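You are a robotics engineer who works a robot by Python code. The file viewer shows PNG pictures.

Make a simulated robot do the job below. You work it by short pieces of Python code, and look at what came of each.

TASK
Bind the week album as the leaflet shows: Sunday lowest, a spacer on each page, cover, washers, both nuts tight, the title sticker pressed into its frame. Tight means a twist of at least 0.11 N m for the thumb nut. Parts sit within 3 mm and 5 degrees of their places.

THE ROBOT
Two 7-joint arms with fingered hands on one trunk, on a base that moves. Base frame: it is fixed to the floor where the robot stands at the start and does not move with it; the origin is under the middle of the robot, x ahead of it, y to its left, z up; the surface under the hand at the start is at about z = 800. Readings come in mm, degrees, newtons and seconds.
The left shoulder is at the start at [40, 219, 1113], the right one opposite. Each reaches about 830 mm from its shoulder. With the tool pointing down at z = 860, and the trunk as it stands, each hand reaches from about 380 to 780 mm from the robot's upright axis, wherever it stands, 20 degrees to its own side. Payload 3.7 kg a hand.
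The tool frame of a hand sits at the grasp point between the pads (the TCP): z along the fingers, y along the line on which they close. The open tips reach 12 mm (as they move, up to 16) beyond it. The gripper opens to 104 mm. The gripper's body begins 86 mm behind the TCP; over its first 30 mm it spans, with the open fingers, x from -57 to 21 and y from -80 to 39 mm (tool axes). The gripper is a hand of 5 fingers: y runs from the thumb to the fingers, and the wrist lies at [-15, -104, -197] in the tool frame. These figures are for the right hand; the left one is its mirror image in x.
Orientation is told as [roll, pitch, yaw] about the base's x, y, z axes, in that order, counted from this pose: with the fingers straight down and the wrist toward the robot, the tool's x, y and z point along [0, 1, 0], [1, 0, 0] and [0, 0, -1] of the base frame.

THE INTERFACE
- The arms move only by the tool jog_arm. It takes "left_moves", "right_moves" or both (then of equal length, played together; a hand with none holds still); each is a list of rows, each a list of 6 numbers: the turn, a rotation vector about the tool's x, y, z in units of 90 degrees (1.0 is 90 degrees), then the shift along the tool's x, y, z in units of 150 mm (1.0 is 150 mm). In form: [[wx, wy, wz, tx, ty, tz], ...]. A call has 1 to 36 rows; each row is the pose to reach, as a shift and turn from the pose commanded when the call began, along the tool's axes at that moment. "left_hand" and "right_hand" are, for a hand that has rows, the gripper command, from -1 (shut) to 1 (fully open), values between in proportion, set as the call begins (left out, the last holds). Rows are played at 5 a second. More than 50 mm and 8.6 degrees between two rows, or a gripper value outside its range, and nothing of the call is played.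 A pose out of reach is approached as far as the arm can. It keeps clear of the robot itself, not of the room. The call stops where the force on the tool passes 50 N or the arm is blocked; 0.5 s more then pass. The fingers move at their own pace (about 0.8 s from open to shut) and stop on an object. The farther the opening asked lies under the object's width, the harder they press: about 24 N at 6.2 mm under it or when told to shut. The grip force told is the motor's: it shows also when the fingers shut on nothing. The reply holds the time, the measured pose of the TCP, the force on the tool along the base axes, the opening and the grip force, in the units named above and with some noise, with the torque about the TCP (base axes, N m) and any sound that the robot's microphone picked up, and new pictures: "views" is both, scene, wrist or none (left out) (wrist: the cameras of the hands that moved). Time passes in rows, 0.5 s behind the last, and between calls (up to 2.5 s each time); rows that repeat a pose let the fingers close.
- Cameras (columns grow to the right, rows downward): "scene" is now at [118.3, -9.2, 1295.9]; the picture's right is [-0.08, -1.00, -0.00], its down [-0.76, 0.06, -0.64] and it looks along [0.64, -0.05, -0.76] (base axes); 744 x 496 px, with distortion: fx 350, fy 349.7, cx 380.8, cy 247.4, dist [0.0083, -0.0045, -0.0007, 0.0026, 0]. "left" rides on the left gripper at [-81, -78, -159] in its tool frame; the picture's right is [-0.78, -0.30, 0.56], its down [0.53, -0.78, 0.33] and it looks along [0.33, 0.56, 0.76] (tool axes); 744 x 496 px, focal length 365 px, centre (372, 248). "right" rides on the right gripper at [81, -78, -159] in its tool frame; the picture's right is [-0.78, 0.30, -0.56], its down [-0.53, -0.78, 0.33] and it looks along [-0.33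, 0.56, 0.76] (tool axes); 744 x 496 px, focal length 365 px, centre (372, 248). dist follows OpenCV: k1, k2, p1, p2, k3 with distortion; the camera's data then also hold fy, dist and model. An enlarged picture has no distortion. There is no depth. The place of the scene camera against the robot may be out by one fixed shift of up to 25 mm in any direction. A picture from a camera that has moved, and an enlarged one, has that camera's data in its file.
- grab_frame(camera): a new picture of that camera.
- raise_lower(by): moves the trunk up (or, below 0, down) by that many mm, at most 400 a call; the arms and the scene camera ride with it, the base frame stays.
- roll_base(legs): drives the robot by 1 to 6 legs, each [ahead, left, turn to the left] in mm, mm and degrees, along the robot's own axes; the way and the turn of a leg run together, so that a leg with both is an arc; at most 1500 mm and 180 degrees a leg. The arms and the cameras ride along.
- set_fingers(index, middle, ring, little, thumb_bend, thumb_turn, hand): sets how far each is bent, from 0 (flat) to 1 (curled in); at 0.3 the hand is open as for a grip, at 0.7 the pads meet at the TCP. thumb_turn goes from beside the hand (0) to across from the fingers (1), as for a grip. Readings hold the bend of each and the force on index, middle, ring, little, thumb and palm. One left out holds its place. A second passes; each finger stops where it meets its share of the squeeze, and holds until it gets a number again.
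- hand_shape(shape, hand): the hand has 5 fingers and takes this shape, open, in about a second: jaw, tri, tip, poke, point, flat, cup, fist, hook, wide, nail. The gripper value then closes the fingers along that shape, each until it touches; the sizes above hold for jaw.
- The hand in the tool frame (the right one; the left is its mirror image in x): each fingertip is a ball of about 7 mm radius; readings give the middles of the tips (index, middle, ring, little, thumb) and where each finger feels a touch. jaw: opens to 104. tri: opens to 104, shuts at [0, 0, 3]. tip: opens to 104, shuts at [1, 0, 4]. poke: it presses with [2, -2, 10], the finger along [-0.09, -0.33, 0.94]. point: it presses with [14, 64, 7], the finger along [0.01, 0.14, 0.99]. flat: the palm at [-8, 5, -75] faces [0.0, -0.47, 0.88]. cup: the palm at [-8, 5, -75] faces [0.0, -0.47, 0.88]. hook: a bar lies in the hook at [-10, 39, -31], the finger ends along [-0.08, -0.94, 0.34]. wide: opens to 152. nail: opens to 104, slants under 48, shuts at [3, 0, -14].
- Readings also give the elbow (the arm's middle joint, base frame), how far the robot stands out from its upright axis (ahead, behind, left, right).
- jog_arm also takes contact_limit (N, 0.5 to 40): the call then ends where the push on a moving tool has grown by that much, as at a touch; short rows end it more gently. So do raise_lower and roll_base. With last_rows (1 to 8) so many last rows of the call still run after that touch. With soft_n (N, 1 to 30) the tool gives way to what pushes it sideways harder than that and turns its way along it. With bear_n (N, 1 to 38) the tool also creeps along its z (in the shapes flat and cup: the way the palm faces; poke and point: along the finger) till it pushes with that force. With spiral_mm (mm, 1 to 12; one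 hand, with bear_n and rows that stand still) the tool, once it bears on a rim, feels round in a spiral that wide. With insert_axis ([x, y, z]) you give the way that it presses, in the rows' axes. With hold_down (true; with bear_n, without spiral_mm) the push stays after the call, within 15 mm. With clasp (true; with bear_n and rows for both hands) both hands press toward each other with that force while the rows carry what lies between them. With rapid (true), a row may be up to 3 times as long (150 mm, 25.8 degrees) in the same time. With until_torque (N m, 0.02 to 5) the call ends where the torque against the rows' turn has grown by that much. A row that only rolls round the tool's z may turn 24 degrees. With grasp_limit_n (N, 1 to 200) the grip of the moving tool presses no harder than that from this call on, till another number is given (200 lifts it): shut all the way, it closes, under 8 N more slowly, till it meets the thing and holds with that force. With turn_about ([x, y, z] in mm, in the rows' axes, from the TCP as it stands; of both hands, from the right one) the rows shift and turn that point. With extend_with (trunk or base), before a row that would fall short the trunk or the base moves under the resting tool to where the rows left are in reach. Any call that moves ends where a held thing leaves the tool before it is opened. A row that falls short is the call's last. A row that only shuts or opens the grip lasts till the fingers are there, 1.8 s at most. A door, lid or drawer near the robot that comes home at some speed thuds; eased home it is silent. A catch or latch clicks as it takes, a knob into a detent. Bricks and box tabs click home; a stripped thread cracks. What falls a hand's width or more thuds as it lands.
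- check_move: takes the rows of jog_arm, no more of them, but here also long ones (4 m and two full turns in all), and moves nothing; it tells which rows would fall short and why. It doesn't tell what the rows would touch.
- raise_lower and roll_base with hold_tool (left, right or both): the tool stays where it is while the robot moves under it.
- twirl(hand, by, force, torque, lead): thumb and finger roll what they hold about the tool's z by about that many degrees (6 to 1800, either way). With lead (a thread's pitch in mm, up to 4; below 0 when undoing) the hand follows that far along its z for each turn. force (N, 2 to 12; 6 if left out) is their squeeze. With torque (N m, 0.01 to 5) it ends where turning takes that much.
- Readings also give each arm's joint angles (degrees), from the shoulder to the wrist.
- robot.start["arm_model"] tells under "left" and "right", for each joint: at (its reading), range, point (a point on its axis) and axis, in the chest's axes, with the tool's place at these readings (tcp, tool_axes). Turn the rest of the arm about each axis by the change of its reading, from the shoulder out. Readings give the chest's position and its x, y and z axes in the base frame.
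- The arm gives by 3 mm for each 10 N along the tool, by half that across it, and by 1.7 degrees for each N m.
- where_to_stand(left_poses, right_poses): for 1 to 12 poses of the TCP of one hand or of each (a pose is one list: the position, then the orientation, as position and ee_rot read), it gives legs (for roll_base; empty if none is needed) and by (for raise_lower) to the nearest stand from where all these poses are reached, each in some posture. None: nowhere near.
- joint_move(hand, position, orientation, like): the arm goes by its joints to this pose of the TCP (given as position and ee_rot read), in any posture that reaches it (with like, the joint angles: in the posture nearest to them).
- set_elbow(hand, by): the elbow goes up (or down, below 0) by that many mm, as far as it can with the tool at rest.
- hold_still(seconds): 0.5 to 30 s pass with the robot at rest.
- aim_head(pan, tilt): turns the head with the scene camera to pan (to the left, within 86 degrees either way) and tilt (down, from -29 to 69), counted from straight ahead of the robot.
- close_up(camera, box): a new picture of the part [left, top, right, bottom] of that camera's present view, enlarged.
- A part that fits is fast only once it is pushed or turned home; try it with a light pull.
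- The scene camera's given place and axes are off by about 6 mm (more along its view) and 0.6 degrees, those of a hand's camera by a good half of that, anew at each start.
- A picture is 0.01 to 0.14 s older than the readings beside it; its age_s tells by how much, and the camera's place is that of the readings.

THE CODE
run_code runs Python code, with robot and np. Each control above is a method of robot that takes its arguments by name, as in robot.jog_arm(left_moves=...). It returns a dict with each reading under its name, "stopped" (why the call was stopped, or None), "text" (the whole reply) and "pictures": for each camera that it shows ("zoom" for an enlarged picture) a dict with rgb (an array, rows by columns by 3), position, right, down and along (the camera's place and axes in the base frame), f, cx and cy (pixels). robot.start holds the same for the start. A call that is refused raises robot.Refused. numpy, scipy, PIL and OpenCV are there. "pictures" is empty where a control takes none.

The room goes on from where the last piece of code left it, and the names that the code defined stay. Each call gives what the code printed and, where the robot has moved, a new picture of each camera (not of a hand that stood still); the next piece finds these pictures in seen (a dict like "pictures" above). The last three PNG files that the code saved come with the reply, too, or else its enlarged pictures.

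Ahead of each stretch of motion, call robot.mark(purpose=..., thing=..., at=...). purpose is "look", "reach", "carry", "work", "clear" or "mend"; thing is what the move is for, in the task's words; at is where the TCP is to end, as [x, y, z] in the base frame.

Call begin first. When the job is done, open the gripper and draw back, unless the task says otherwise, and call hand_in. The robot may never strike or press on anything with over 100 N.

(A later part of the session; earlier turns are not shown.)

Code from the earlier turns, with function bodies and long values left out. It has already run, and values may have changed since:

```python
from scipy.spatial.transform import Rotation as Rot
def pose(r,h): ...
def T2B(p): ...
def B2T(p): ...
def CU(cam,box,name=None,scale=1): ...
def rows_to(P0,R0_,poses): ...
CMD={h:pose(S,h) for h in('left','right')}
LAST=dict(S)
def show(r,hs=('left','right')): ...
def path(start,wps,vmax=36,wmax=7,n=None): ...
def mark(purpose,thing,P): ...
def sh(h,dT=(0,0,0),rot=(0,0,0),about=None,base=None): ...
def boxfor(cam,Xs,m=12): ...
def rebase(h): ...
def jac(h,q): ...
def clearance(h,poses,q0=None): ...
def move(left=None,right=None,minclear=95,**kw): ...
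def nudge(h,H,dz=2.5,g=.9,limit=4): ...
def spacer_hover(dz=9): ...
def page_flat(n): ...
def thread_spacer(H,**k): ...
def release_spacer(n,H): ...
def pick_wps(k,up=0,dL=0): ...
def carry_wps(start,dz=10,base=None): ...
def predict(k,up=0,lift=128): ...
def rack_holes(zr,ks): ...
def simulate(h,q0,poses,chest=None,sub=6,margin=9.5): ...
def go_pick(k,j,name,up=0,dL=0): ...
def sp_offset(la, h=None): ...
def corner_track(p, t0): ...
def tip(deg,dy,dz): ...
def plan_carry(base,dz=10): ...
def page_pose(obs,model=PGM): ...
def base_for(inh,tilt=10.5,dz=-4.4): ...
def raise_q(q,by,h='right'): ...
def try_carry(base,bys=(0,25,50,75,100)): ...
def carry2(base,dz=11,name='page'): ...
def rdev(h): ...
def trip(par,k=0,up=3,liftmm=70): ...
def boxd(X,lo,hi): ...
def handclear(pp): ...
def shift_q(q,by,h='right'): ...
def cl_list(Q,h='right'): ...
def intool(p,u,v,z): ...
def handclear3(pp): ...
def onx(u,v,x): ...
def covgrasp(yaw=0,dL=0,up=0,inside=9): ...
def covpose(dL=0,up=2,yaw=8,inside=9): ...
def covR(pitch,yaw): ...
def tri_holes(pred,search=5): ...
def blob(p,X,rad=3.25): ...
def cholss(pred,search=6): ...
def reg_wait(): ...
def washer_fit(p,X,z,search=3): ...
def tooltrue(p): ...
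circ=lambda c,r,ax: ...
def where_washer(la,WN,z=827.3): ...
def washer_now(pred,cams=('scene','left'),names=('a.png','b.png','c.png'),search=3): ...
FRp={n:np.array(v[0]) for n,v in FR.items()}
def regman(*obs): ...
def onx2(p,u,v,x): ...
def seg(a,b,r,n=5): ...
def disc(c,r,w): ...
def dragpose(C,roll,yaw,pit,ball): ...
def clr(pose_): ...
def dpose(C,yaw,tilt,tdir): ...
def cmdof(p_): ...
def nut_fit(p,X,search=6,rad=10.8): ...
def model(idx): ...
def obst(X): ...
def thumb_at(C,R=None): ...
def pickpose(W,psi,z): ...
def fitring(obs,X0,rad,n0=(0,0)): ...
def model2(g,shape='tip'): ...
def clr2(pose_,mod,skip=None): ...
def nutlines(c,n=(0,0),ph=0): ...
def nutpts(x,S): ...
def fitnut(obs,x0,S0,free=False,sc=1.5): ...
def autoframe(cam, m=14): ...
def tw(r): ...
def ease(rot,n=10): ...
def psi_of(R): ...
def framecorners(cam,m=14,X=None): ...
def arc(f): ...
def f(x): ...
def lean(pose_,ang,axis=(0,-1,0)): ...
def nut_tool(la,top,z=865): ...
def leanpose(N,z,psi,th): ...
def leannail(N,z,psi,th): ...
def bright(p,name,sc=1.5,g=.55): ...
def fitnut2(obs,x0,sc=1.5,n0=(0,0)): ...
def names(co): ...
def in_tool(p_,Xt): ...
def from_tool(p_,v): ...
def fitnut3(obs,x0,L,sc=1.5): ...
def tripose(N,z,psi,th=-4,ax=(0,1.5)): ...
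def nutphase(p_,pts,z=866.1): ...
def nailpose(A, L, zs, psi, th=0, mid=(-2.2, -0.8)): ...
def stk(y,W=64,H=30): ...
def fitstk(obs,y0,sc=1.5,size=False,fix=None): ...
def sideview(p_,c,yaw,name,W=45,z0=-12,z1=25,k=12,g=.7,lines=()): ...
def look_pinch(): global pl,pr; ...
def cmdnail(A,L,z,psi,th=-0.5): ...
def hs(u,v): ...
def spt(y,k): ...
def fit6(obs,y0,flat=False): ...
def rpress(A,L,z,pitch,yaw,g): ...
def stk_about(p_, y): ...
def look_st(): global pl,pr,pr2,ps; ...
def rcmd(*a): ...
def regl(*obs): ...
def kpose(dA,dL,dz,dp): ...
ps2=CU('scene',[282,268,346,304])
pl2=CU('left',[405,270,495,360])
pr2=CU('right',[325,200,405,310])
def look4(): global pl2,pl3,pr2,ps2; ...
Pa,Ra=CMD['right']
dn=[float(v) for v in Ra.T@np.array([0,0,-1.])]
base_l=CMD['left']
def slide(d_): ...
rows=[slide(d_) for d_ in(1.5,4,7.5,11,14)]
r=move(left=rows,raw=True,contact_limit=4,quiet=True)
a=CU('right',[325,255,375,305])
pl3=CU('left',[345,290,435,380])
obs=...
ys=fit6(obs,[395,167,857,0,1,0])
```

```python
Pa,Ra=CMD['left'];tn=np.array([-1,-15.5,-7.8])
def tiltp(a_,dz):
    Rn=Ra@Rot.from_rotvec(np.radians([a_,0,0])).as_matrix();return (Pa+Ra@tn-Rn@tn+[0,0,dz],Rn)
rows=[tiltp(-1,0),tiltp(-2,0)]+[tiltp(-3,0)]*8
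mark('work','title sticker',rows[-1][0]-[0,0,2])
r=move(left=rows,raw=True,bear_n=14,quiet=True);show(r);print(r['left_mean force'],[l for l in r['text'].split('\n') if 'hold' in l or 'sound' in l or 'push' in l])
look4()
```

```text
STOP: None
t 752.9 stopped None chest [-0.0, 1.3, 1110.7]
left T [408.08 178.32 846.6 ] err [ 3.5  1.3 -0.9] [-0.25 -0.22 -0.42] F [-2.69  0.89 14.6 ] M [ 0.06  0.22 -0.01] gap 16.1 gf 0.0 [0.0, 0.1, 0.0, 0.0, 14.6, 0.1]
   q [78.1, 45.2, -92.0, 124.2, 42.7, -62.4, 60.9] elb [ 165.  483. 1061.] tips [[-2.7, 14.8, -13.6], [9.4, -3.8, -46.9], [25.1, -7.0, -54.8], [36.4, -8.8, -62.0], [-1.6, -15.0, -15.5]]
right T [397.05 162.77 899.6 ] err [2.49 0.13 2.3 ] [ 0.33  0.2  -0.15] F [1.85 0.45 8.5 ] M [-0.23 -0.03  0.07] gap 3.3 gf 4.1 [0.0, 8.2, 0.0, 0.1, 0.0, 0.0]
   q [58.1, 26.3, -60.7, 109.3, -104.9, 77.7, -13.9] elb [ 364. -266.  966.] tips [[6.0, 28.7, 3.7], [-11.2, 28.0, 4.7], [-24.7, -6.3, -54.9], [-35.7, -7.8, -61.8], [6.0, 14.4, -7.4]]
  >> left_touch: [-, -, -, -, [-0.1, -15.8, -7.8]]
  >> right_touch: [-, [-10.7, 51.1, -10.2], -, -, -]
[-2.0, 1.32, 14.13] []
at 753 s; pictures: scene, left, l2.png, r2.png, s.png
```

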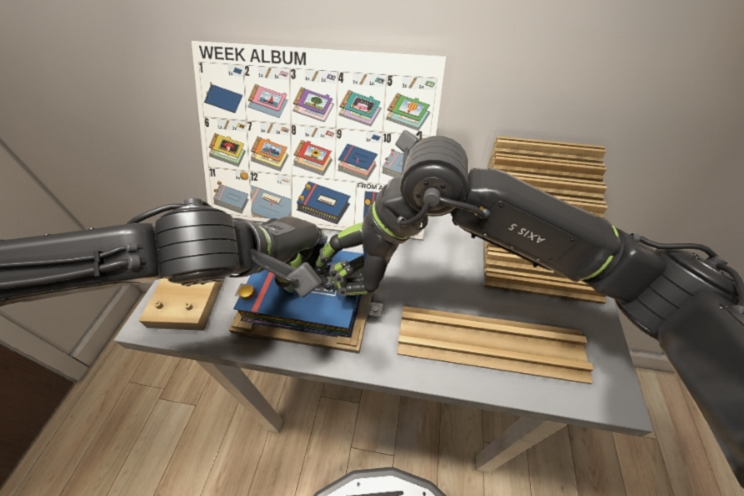

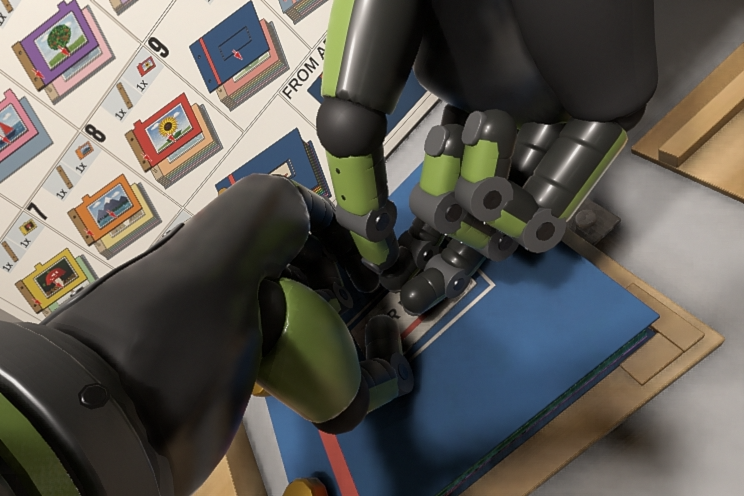

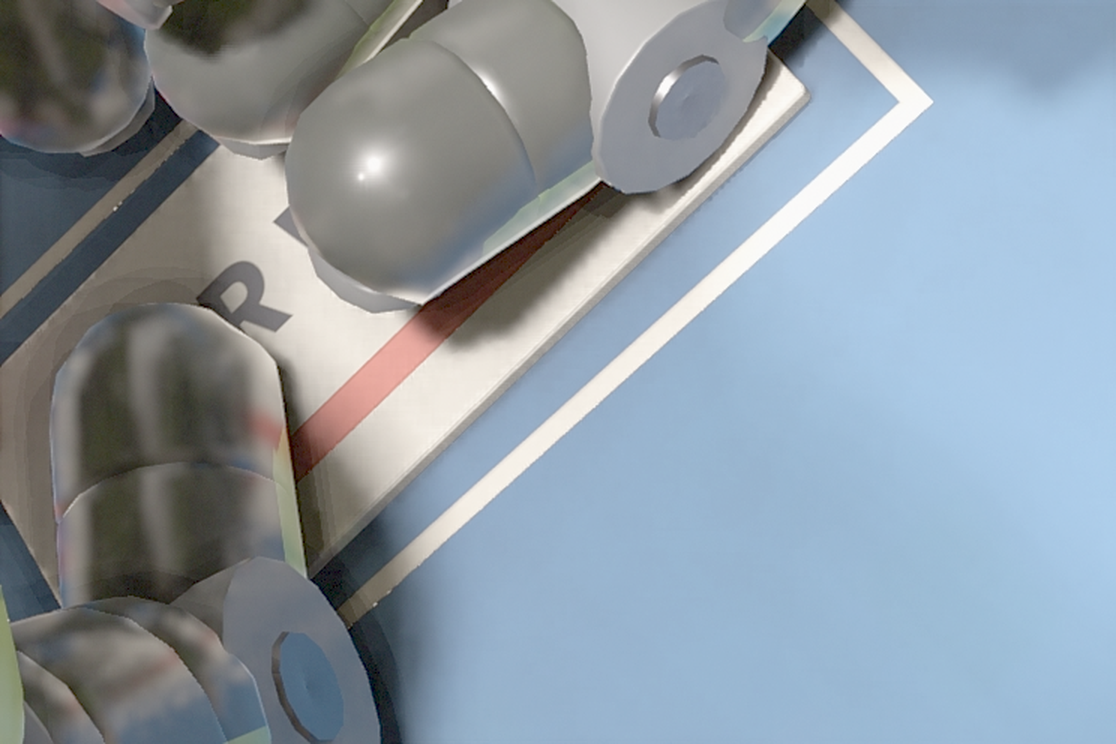

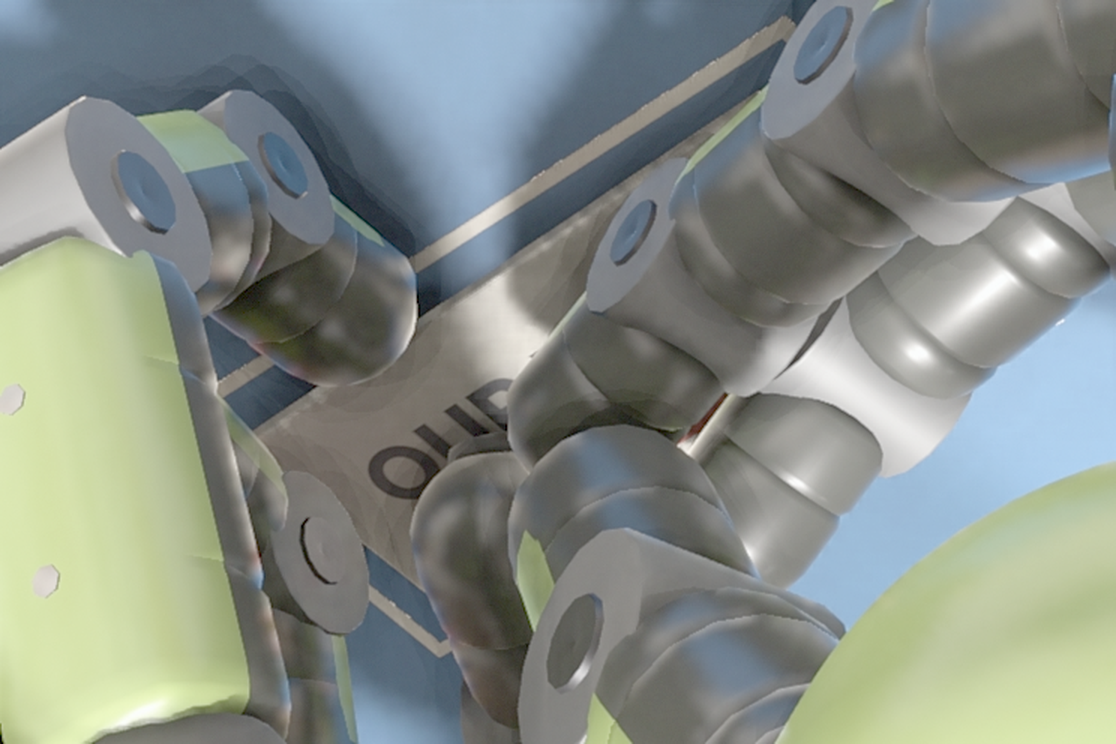

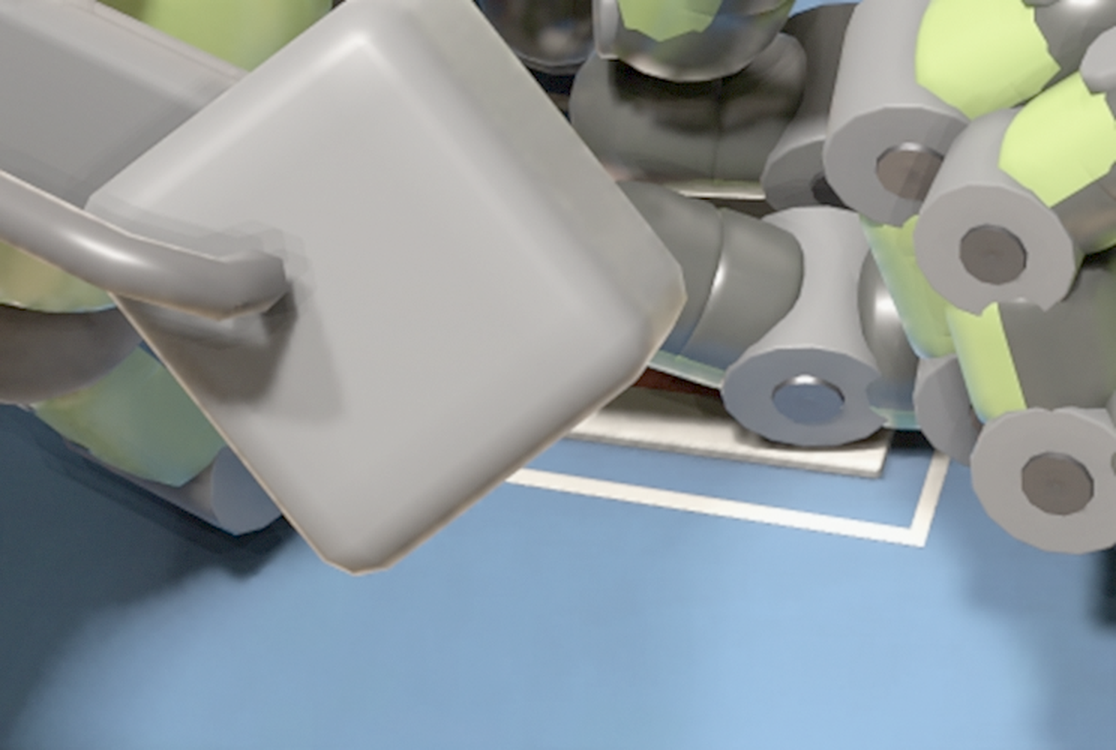

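```python
regl((pl2,'fBR',934,102),(pl2,'fBR-fBL',350,627),(pl2,'fBR-fTR',833,2),(pl2,'fTL-fTR',183,123),(pl2,'fTL-fTR',2,297))
regl((pr2,'fTR',783,15),(pr2,'fTL-fTR',412,259),(pr2,'fTL-fTR',218,385),(pr2,'fBL',440,658),(pr2,'fTL-fBL',370,600))
regl((ps2,'fBR',924,546),(ps2,'fBR-fBL',510,483))
obs=[(pl2,'NR',805,93),(pl2,'NR-NL',310,568),(pl2,'FR-FL',2,365),(pl2,'FR-FL',218,146),(pl2,'FL-NL',2,503),(pl2,'FL-NL',57,603),(pl2,'rTR-rTL',291,436),(pl2,'rBR-rBL',297,484),
(pr2,'FR-FL',262,437),(pr2,'FR-FL',610,203),(pr2,'FL-NL',366,549),(pr2,'FL-NL',415,590),
(ps2,'NR',877,467),(ps2,'NR-NL',570,430)]
ys=fit6(obs,[395,167,857,0,1,0]);print(in_tool(pl2,ys[:3]),B2T(from_tool(pl2,[0,0,0])))
print([spt(ys,k).round(1) for k in('FR','NR','NL','FL')])
```

```text
left [-0.51  0.72 -1.46 -0.06 -0.09 -0.18] [-0.6  0.3  0.5 -0.7  0.4 -0.1]
right [-1.01  1.05 -0.6  -0.18  0.03  0.05] [ 0.   0.5  0.7  0.4  0.8  0.4 -0.2]
scene [-0.05  0.12 -0.02 -0.01 -0.   -0.  ] [-0.   0.1  0. ]
sticker A,L,z,yaw,rollA,pitchL [394.29 167.66 855.55   0.66   0.1   -0.21] rms 0.08 off [-0.3  -0.29  1.95]
[-15.36  -7.39  -8.79] [405.82 180.44 847.11]
[array([409.7, 135.8, 855.6]), array([379.7, 135.5, 855.4]), array([378.9, 199.5, 855.6]), array([408.9, 199.8, 855.7])]
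at 753 s; pictures: none, as the robot has not moved
```

```python
wl=[sh('left',dT=(0,0,4)),sh('left',dT=(0,3,10)),sh('left',dT=(0,12,16),rot=(0,0,2))]
CMD['right']=pose(LAST,'right');rebase('right')
wr=[sh('right',dT=(0,-1,6)),sh('right',dT=(0,-14,16)),sh('right',dT=(0,-55,24))]
c,Q,E=clearance('right',path(CMD['right'],wr));print(c,E[-1])
mark('clear','title sticker',wl[-1][0])
r=move(left=wl,right=wr,vmax=12)
pl2=CU('left',[345,235,525,385]);bright(pl2,'l2.png',g=.55)
pr2=CU('right',boxfor('right',[T2B(FRp[k]) for k in ['fTL','fTR','fBR','fBL']],10));bright(pr2,'r2.png',g=.6)
ps2=CU('scene',[282,262,346,304]);bright(ps2,'s.png',g=.65)
```

```text
168.92468006772629 [ 354.98 -313.18  979.08]
t 755.2 stopped None chest [2.2, 0.1, 1111.1]
left T [407.21 191.59 855.8 ] err [ 2.63  2.57 -7.7 ] [-0.22 -0.13 -0.42] F [ 1.17  0.28 -0.2 ] M [0.03 0.01 0.  ] gap 16.2 gf 0.1 [0.0, 0.0, 0.0, 0.1, 0.0, 0.0]
   q [78.8, 47.1, -91.0, 125.6, 43.5, -63.9, 61.6] elb [ 156.  488. 1068.] tips [[-2.7, 14.8, -13.6], [9.4, -3.8, -46.9], [25.1, -7.0, -54.8], [36.4, -8.8, -62.0], [-1.6, -15.0, -15.5]]
right T [398.39 106.59 917.8 ] err [ 5.04 -1.78 -5.7 ] [ 0.11  0.37 -0.29] F [-0.29 -0.48  0.1 ] M [-0.02 -0.03  0.01] gap 3.3 gf 0.1 [0.0, 0.1, 0.0, 0.0, 0.0, 0.0]
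   q [57.4, 35.9, -56.3, 116.4, -98.9, 79.4, -15.6] elb [ 356. -315.  975.] tips [[6.0, 28.7, 3.7], [-10.9, 28.5, 3.5], [-24.7, -6.3, -54.9], [-35.7, -7.8, -61.8], [6.0, 14.4, -7.4]]
at 755 s; pictures: scene, right, left, l2.png, r2.png, s.png
```

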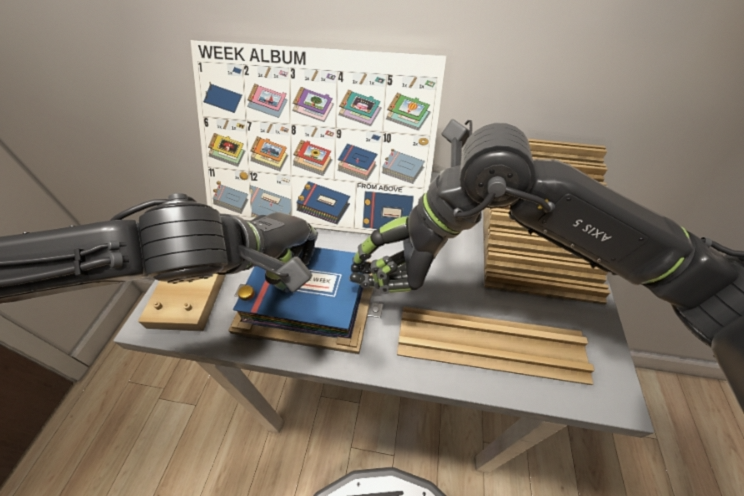

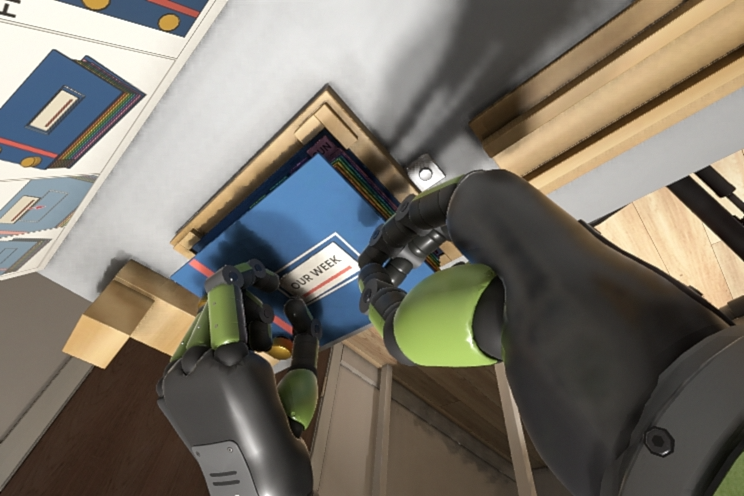

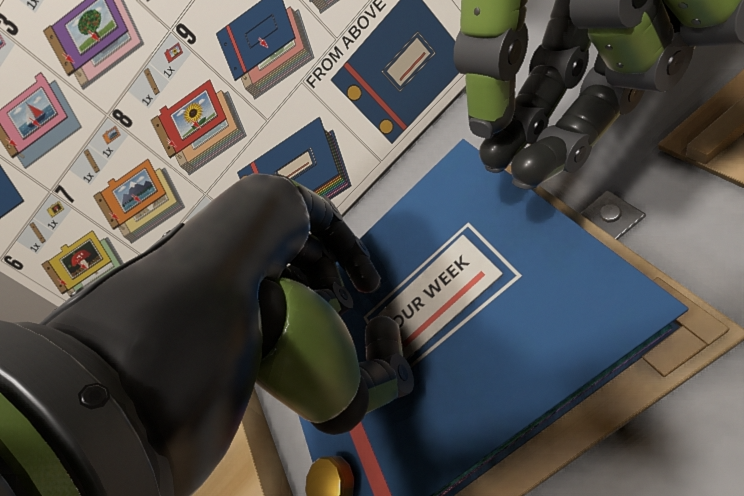

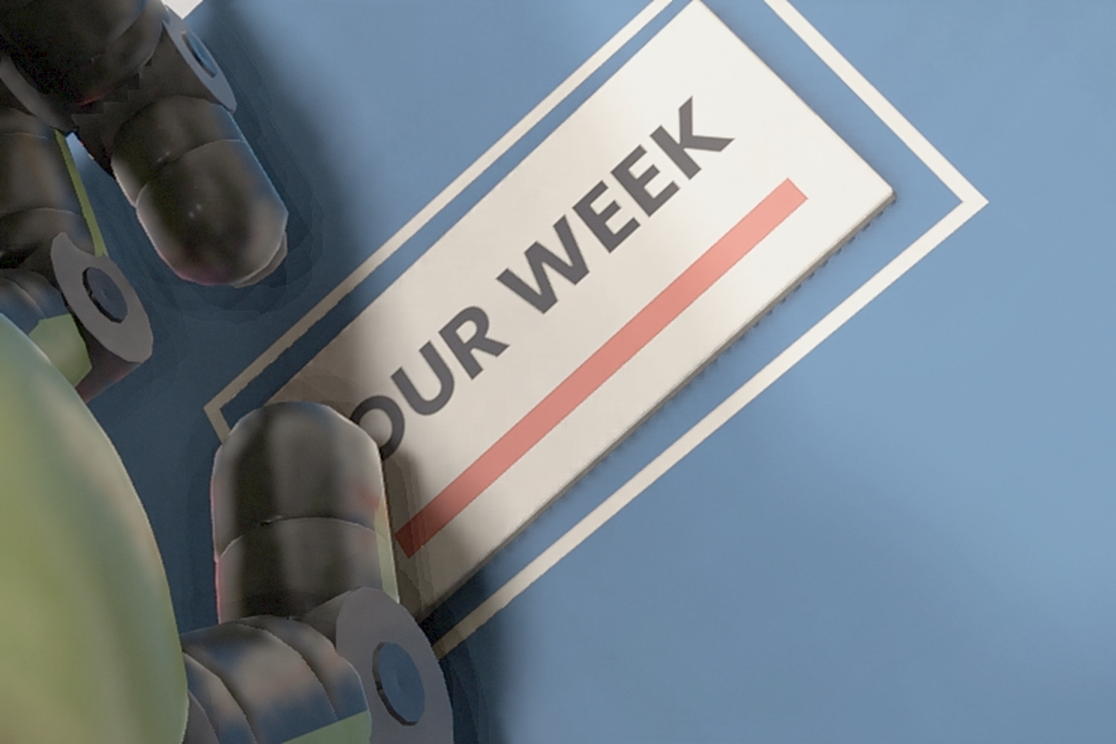

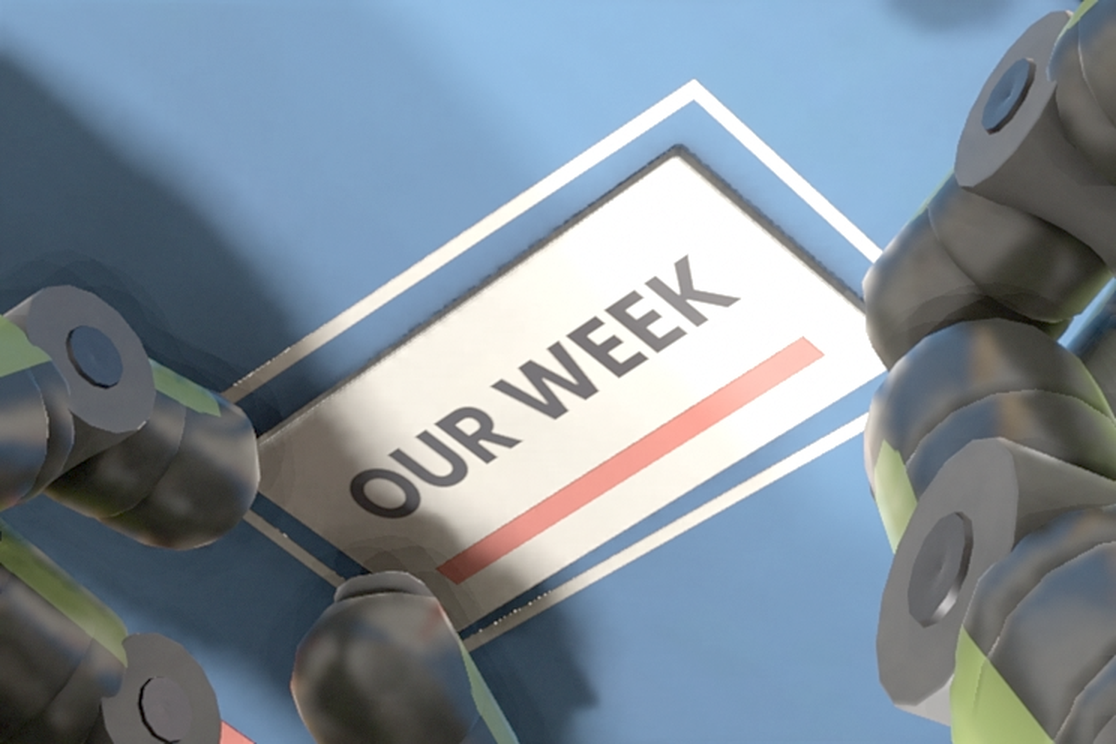

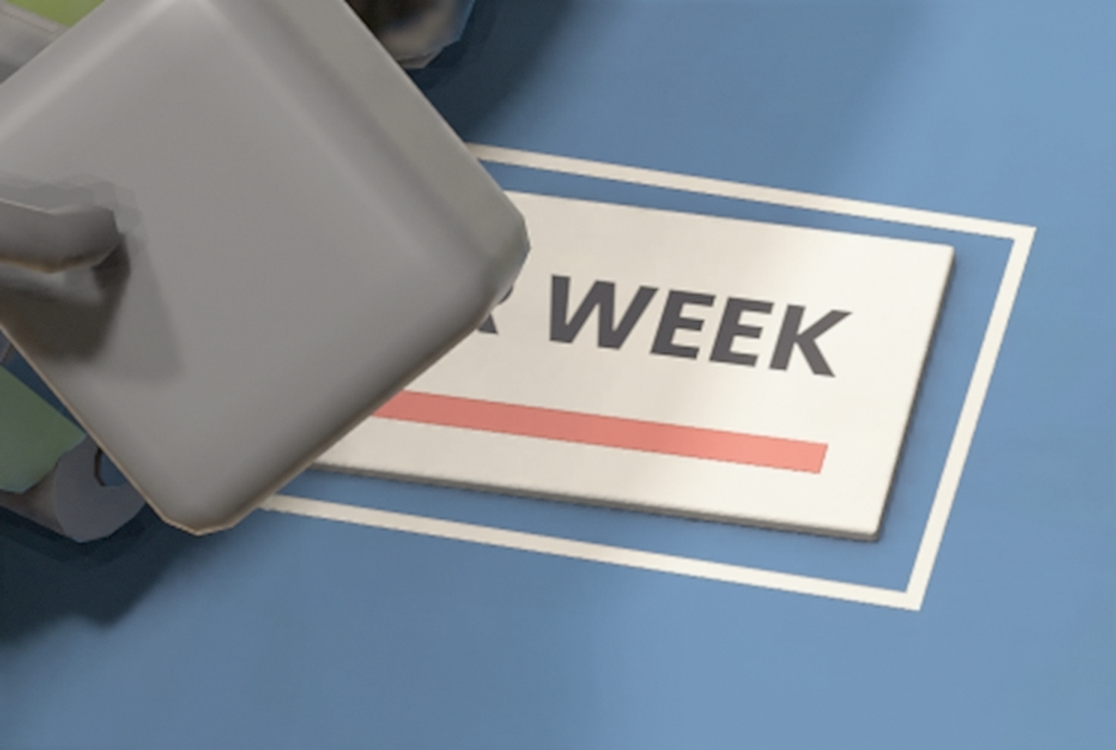

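```python
regl((pl2,'fBR',989,202),(pl2,'fTL',203,408),(pl2,'fBR-fBL',442,657),(pl2,'fBR-fTR',790,2),(pl2,'fTL-fTR',648,2))
regl((pr2,'fTR',695,79),(pr2,'fTL-fTR',222,392),(pr2,'fBR-fBL',862,434),(pr2,'fBR-fBL',472,651),(pr2,'fTL-fBL',245,520),(pr2,'fBR-fTR',882,250))
regl((ps2,'fBR',920,611),(ps2,'fTR',1036,228),(ps2,'fBR-fBL',260,511),(ps2,'fTL-fTR',470,143))
obs=[(pl2,'NR',893,193),(pl2,'rTR',789,177),(pl2,'rBR',808,198),(pl2,'rTL',394,536),(pl2,'rBL',409,559),(pl2,'kB',736,137),(pl2,'kT',693,96),(pl2,'FR-FL',270,398),
(pr2,'FR',678,157),(pr2,'rTR',804,336),(pr2,'rBR',824,354),(pr2,'rTL',437,568),(pr2,'rBL',455,586),(pr2,'kB',741,299),(pr2,'kT',687,254),(pr2,'FL-NL',262,491),
(ps2,'NR',876,534),(ps2,'FR',952,246),(ps2,'rTR',828,444),(ps2,'rBR',821,474),(ps2,'kB',836,377),(ps2,'kT',851,311)]
ys=fit6(obs,[395,167,857,0,1,0]);print(in_tool(pl2,ys[:3]),B2T(from_tool(pl2,[0,0,0])))
print([spt(ys,k).round(1) for k in('FR','NR','NL','FL')])
print([B2T(from_tool(pl2,v)) for v in([-2.7,10.3,-7.8],[-1.6,-15,-7.8])])
```

```text
left [ 0.27  0.56  0.2  -0.24 -0.06 -0.16] [-0.2 -0.6 -0.3 -0.3  0.5  0.3 -0.6]
right [-1.42 -0.36  0.19 -0.14  0.05 -0.33] [-0.2 -0.5 -0.3 -0.1  0.4  0.3  0.4]
scene [ 0.02 -0.04  0.02  0.    0.   -0.01] [ 0.   0.3  0.  -0.8 -0.3 -0.8]
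sticker A,L,z,yaw,rollA,pitchL [394.33 167.45 855.36   0.74  -0.16  -0.14] rms 0.22 off [-0.27 -0.49  1.76]
[-26.86  -5.11  -1.07] [405.22 192.54 854.47]
[array([409.7, 135.6, 855.5]), array([379.7, 135.3, 855.4]), array([378.9, 199.3, 855.2]), array([408.9, 199.6, 855.3])]
[array([414.23, 187.8 , 862.88]), array([389.82, 194.37, 861.39])]
at 755 s; pictures: none, as the robot has not moved
```

```python
Pa,Ra=CMD['left'];th_now=B2T(from_tool(pl2,[-1.6,-10.3-9,-7.8]));print(th_now)
dd=np.array([376.3,192,853.7])-th_now;print(dd)
rows=[sh('left',dT=(dd[0]*u,dd[1]*u,z_)) for u,z_ in((.3,0),(.75,-.7),(1,-2.2),(1,-4),(1,-5.3),(1,-6.3),(1,-7.2),(1,-8),(1,-8.8),(1,-9.6))]
mark('work','title sticker',rows[-2][0])
r=move(left=rows,raw=True,lg=34,contact_limit=1.8)
pl2=CU('left',[345,215,535,385]);bright(pl2,'l2.png',g=.55)
pr2=CU('right',boxfor('right',[T2B(FRp[k]) for k in ['fTL','fTR','fBR','fBL']],10));bright(pr2,'r2.png',g=.6)
```

```text
[385.63 195.3  861.13]
[-9.33 -3.3  -7.43]
t 757.4 stopped None chest [2.2, 0.1, 1111.1]
left T [397.9  187.99 846.6 ] err [ 2.65  2.27 -7.3 ] [-0.22 -0.13 -0.42] F [-1.02  0.37  1.3 ] M [-0.    0.06 -0.01] gap 34.5 gf 0.0 [0.0, 0.0, 0.0, 0.0, 1.2, 0.0]
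   q [77.1, 47.4, -91.4, 127.1, 41.1, -64.3, 63.0] elb [ 153.  490. 1060.] tips [[-2.1, 24.3, -14.5], [9.4, -3.8, -46.9], [25.1, -7.0, -54.8], [36.4, -8.8, -62.0], [-2.0, -24.9, -15.3]]
  >> left_touch: [-, -, -, -, [2.3, -27.6, -7.6]]
at 758 s; pictures: scene, left, l2.png, r2.png
```

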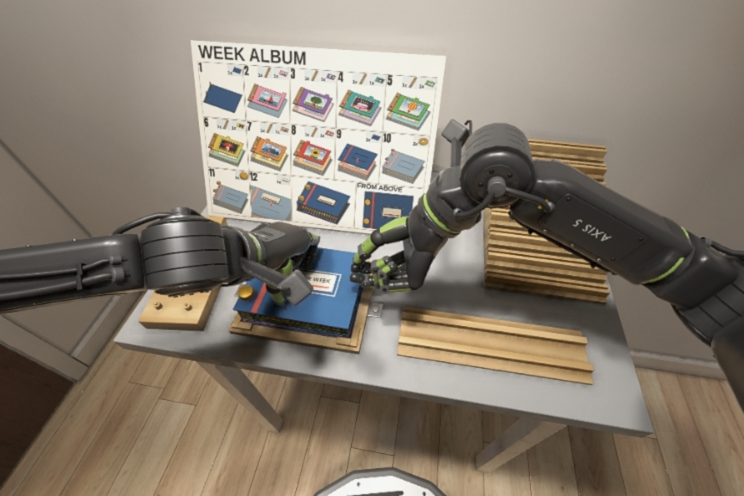

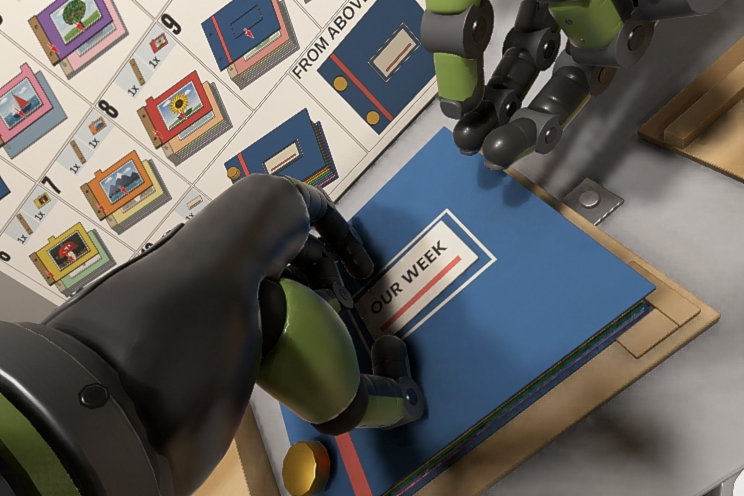

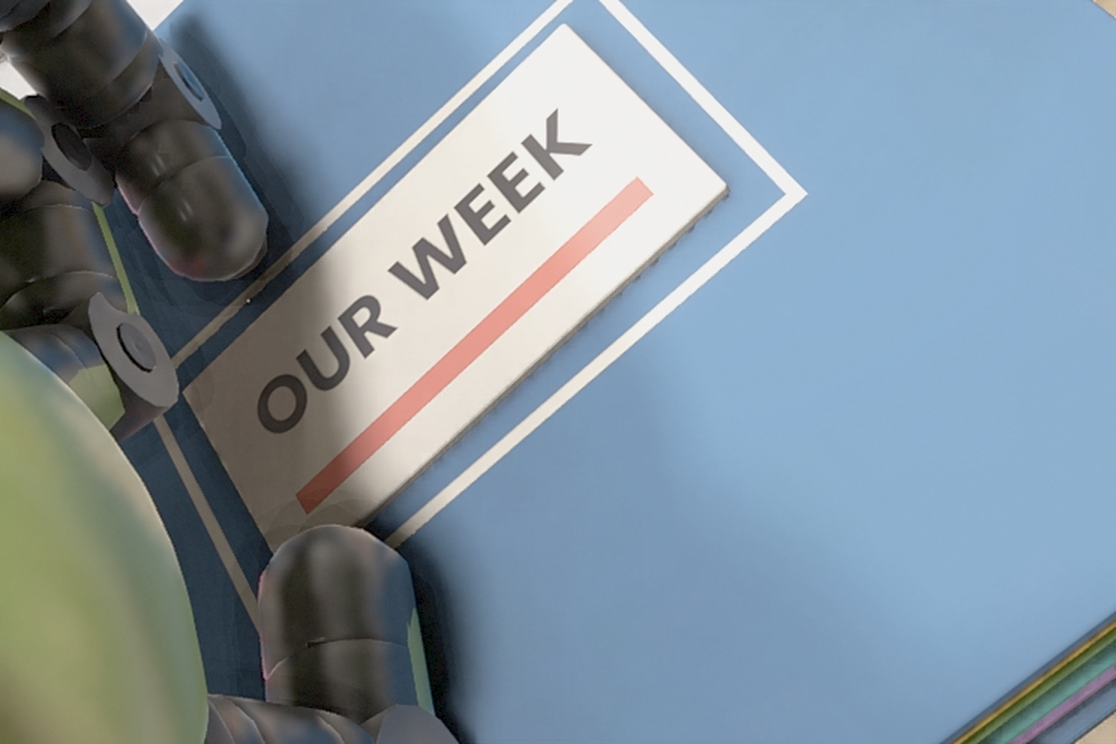

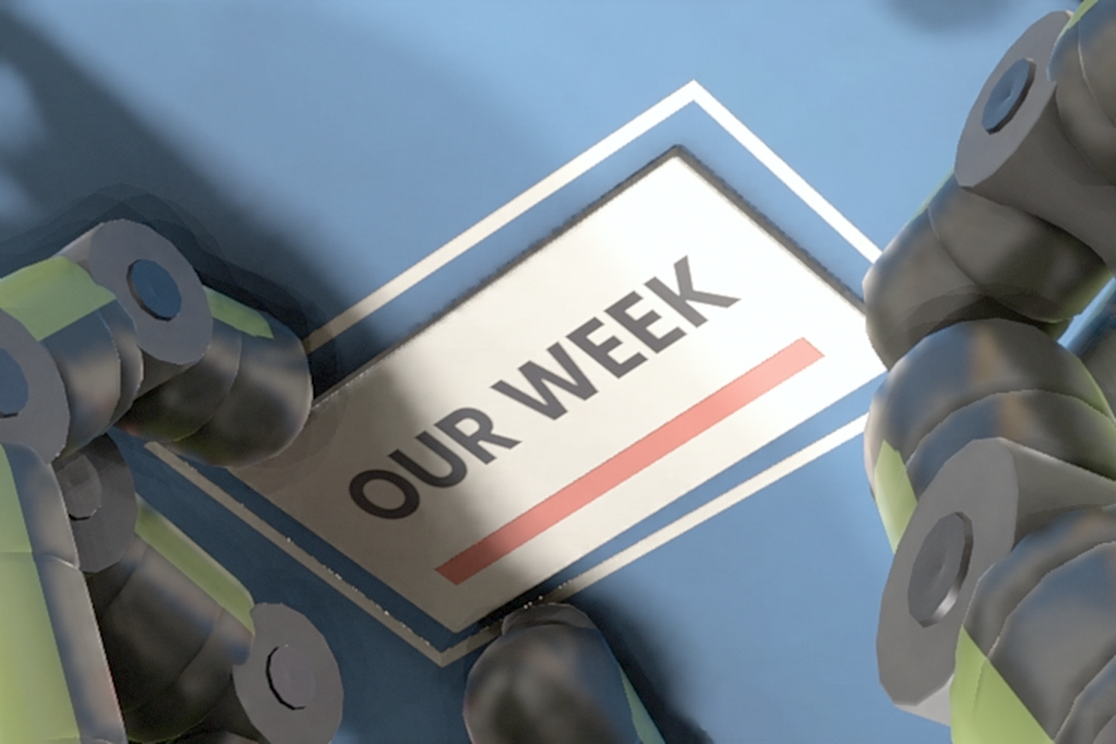

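```python
rows=[sh('left',dT=(d_,0,0.1)) for d_ in(1,1.8,2.4,3,3.5,4,4.5,5,5.5)]
mark('work','title sticker',rows[-1][0])
r=move(left=rows,raw=True,contact_limit=2.2)
pl2=CU('left',[345,215,535,385]);bright(pl2,'l2.png',g=.55)
pr2=CU('right',boxfor('right',[T2B(FRp[k]) for k in ['fTL','fTR','fBR','fBL']],10));bright(pr2,'r2.png',g=.6)
```

```text
t 759.1 stopped stopped in row 5 (left hand): the force on the tool changed by as much as was asked; the commanded pose now lies on the row's line, as far along as the tool got chest [2.1, 0.1, 1111.1]
left T [400.28 188.77 847.2 ] err [0. 0. 0.] [0. 0. 0.] F [-0.44 -0.73 -0.5 ] M [-0.01 -0.01  0.01] gap 33.9 gf 0.0 [0.0, 0.1, 0.0, 0.0, 0.0, 0.0]
   q [77.3, 47.2, -91.3, 126.6, 41.4, -64.3, 62.7] elb [ 154.  488. 1062.] tips [[-2.1, 24.3, -14.5], [9.4, -3.8, -46.9], [25.1, -7.0, -54.8], [36.4, -8.8, -62.0], [-2.1, -23.8, -15.3]]
STOP: stopped in row 5 (left hand): the force on the tool changed by as much as was asked; the commanded pose now lies on the row's line, as far along as the tool got
at 759 s; pictures: scene, l2.png, r2.png
```

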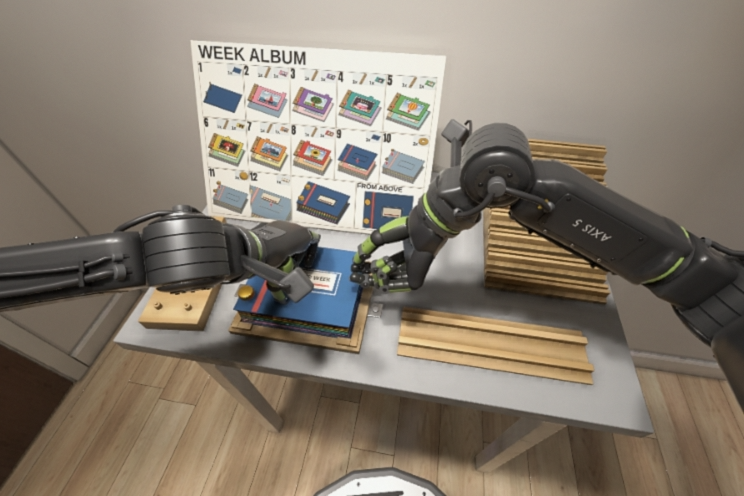

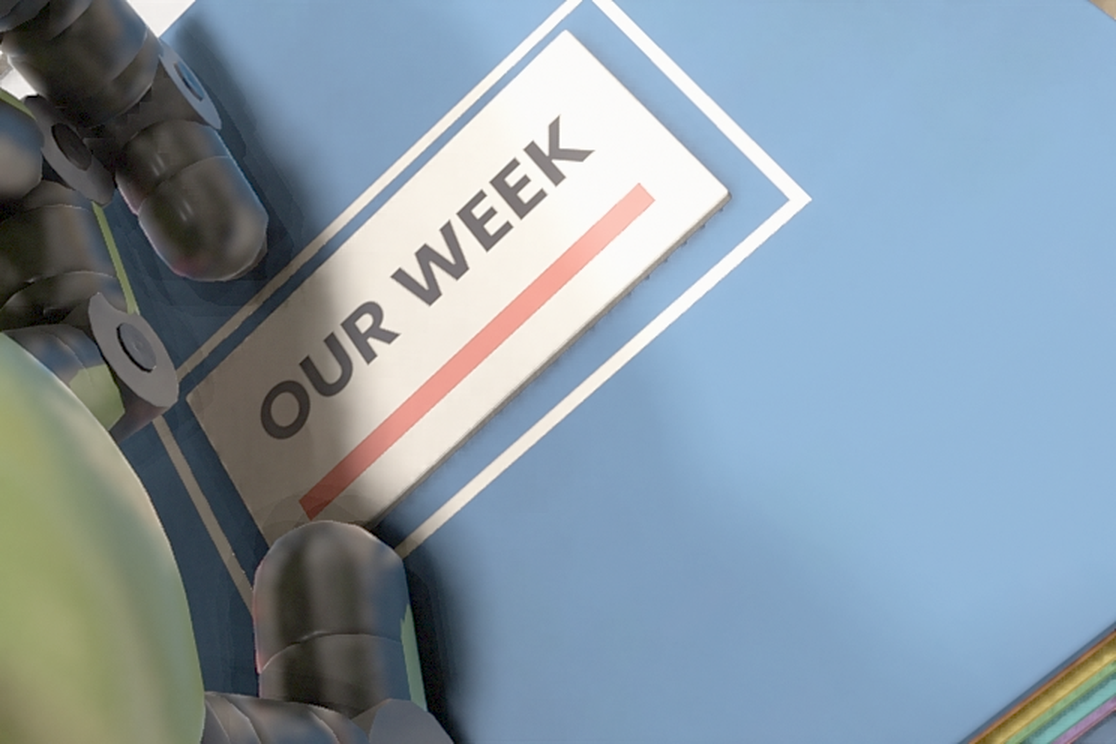

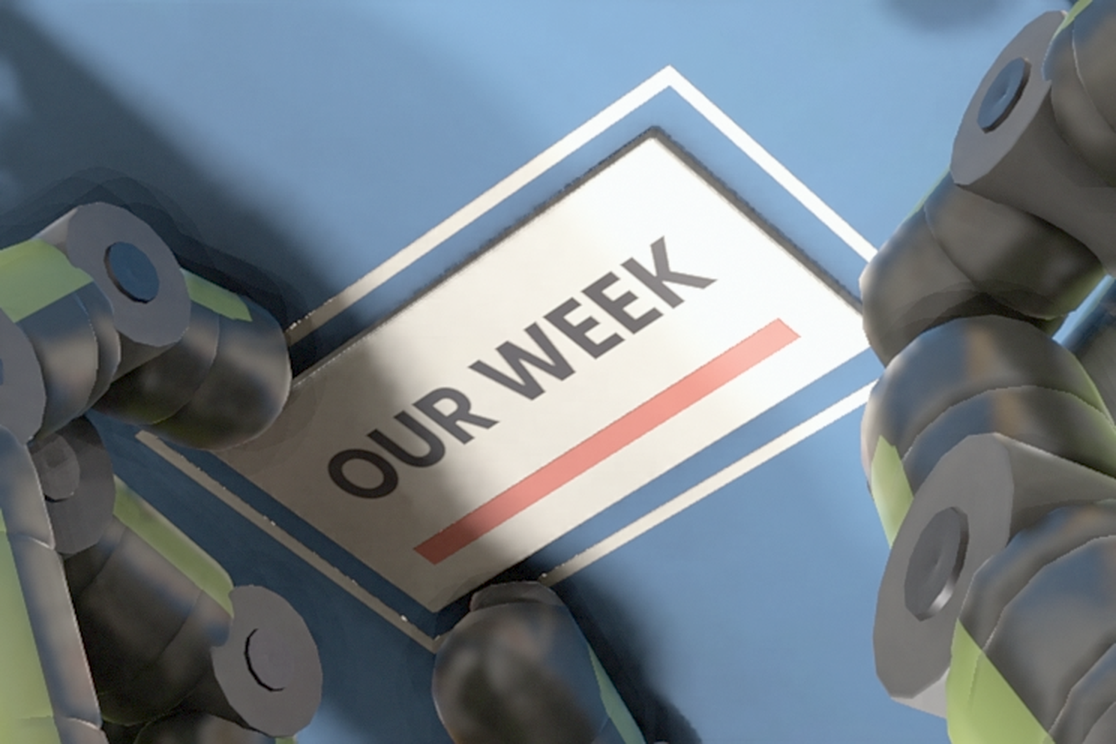

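```python
wl=[sh('left',dT=(-2,0,4)),sh('left',dT=(-4,6,30)),sh('left',dT=(-8,60,75),rot=(0,0,0)),sh('left',dT=(-5,130,95),rot=(0,0,3))]
wr=[sh('right',dT=(0,-12,8)),sh('right',dT=(-5,-60,35)),sh('right',dT=(-15,-120,55))]
pl_=path(CMD['left'],wl,n=10);pr_=path(CMD['right'],wr,n=10)
for h,pp in(('left',pl_),('right',pr_)):
    c,Q,E=clearance(h,pp);print(h,c,np.round(Q[-1]),np.round(E[-1]),[B2T(p_[0]).round() for p_ in pp[:5]])
print(robot.check_move(left_moves=rows_to(*CMD['left'],pl_),right_moves=rows_to(*CMD['right'],pr_))['text'])
print(B2T(pr_[-1][0]+pr_[-1][1]@[81,-78,-159]))
```

```text
left 251.36036344087063 [ 89.  68. -84. 124.  69. -61.  39.] [  53.  535. 1111.] [array([394., 188., 857.]), array([393., 192., 874.]), array([391., 202., 892.]), array([390., 218., 906.]), array([389., 236., 917.])]
right 178.8069539882874 [ 56.  58. -43. 128. -80.  82. -22.] [ 305. -420. 1024.] [array([393., 102., 928.]), array([393.,  91., 935.]), array([392.,  78., 943.]), array([390.,  64., 951.]), array([388.,  49., 958.])]
every row is in reach
left fingertips at the last pose, as now bent (base frame): [[480.0, 205.0, 957.0], [458.0, 226.0, 988.0], [461.0, 243.0, 995.0], [463.0, 254.0, 1002.0], [436.0, 224.0, 955.0]]
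right fingertips at the last pose, as now bent (base frame): [[374.0, -110.0, 944.0], [357.0, -108.0, 945.0], [341.0, -152.0, 998.0], [329.0, -157.0, 1001.0], [374.0, -116.0, 962.0]]
[ 480.08 -121.21 1103.28]
at 759 s; pictures: scene
```

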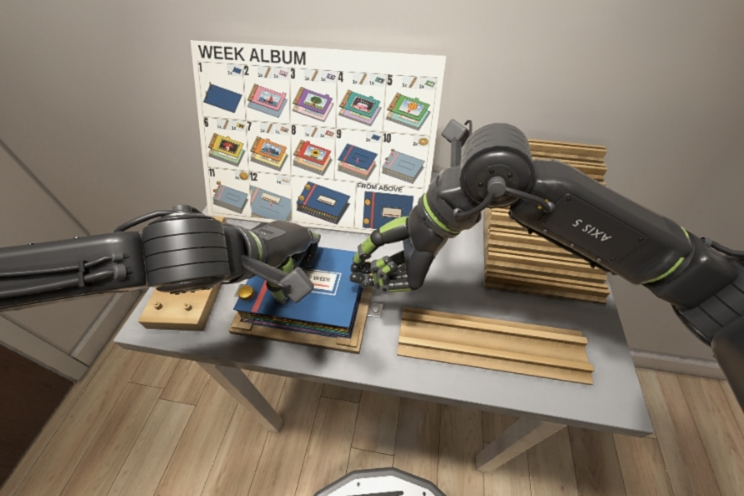

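```python
mark('clear','week album',pl_[-1][0])
r=move(left=pl_[:3],right=pr_[:3],raw=True,lg=44,quiet=True)
r=move(left=pl_[3:],right=pr_[3:],raw=True,lg=104,rg=104)
ps=CU('scene',[215,228,385,362],'s.png',1.5)
pl=CU('left',[380,30,744,330],'l.png',1.5)
pr=CU('right',boxfor('right',[T2B([320,90,810]),T2B([475,90,810]),T2B([320,275,870]),T2B([475,275,870])],5),'r.png',1.5)
```

```text
t 762.3 stopped None chest [0.5, 0.7, 1111.7]
left T [397.12 319.54 942.4 ] err [ 5.34  2.07 -0.7 ] [-0.24 -0.23 -0.22] F [-0.29  0.75 -0.1 ] M [ 0.04 -0.01 -0.03] gap 90.8 gf 0.1 [0.0, 0.0, 0.0, 0.0, 0.0, 0.1]
   q [88.5, 68.1, -83.7, 123.4, 69.1, -60.5, 37.5] elb [  53.  534. 1108.] tips [[0.3, 58.4, 2.6], [9.4, -3.8, -46.9], [25.1, -7.0, -54.8], [36.4, -8.8, -62.0], [-1.4, -59.3, 1.3]]
right T [384.47 -13.22 974.2 ] err [ 6.12 -1.59 -4.3 ] [ 0.09  0.46 -0.1 ] F [-0.02  0.1  -1.1 ] M [-0.    0.01  0.01] gap 97.5 gf 0.0 [0.1, 0.1, 0.0, 0.1, 0.1, 0.0]
   q [55.4, 58.1, -43.1, 127.2, -80.3, 82.1, -22.8] elb [ 302. -419. 1025.] tips [[8.5, 59.2, 3.4], [-9.0, 58.5, 4.3], [-24.7, -6.3, -54.9], [-35.7, -7.8, -61.8], [1.0, -60.4, 1.3]]
at 763 s; pictures: scene, right, left, s.png, l.png, r.png
```

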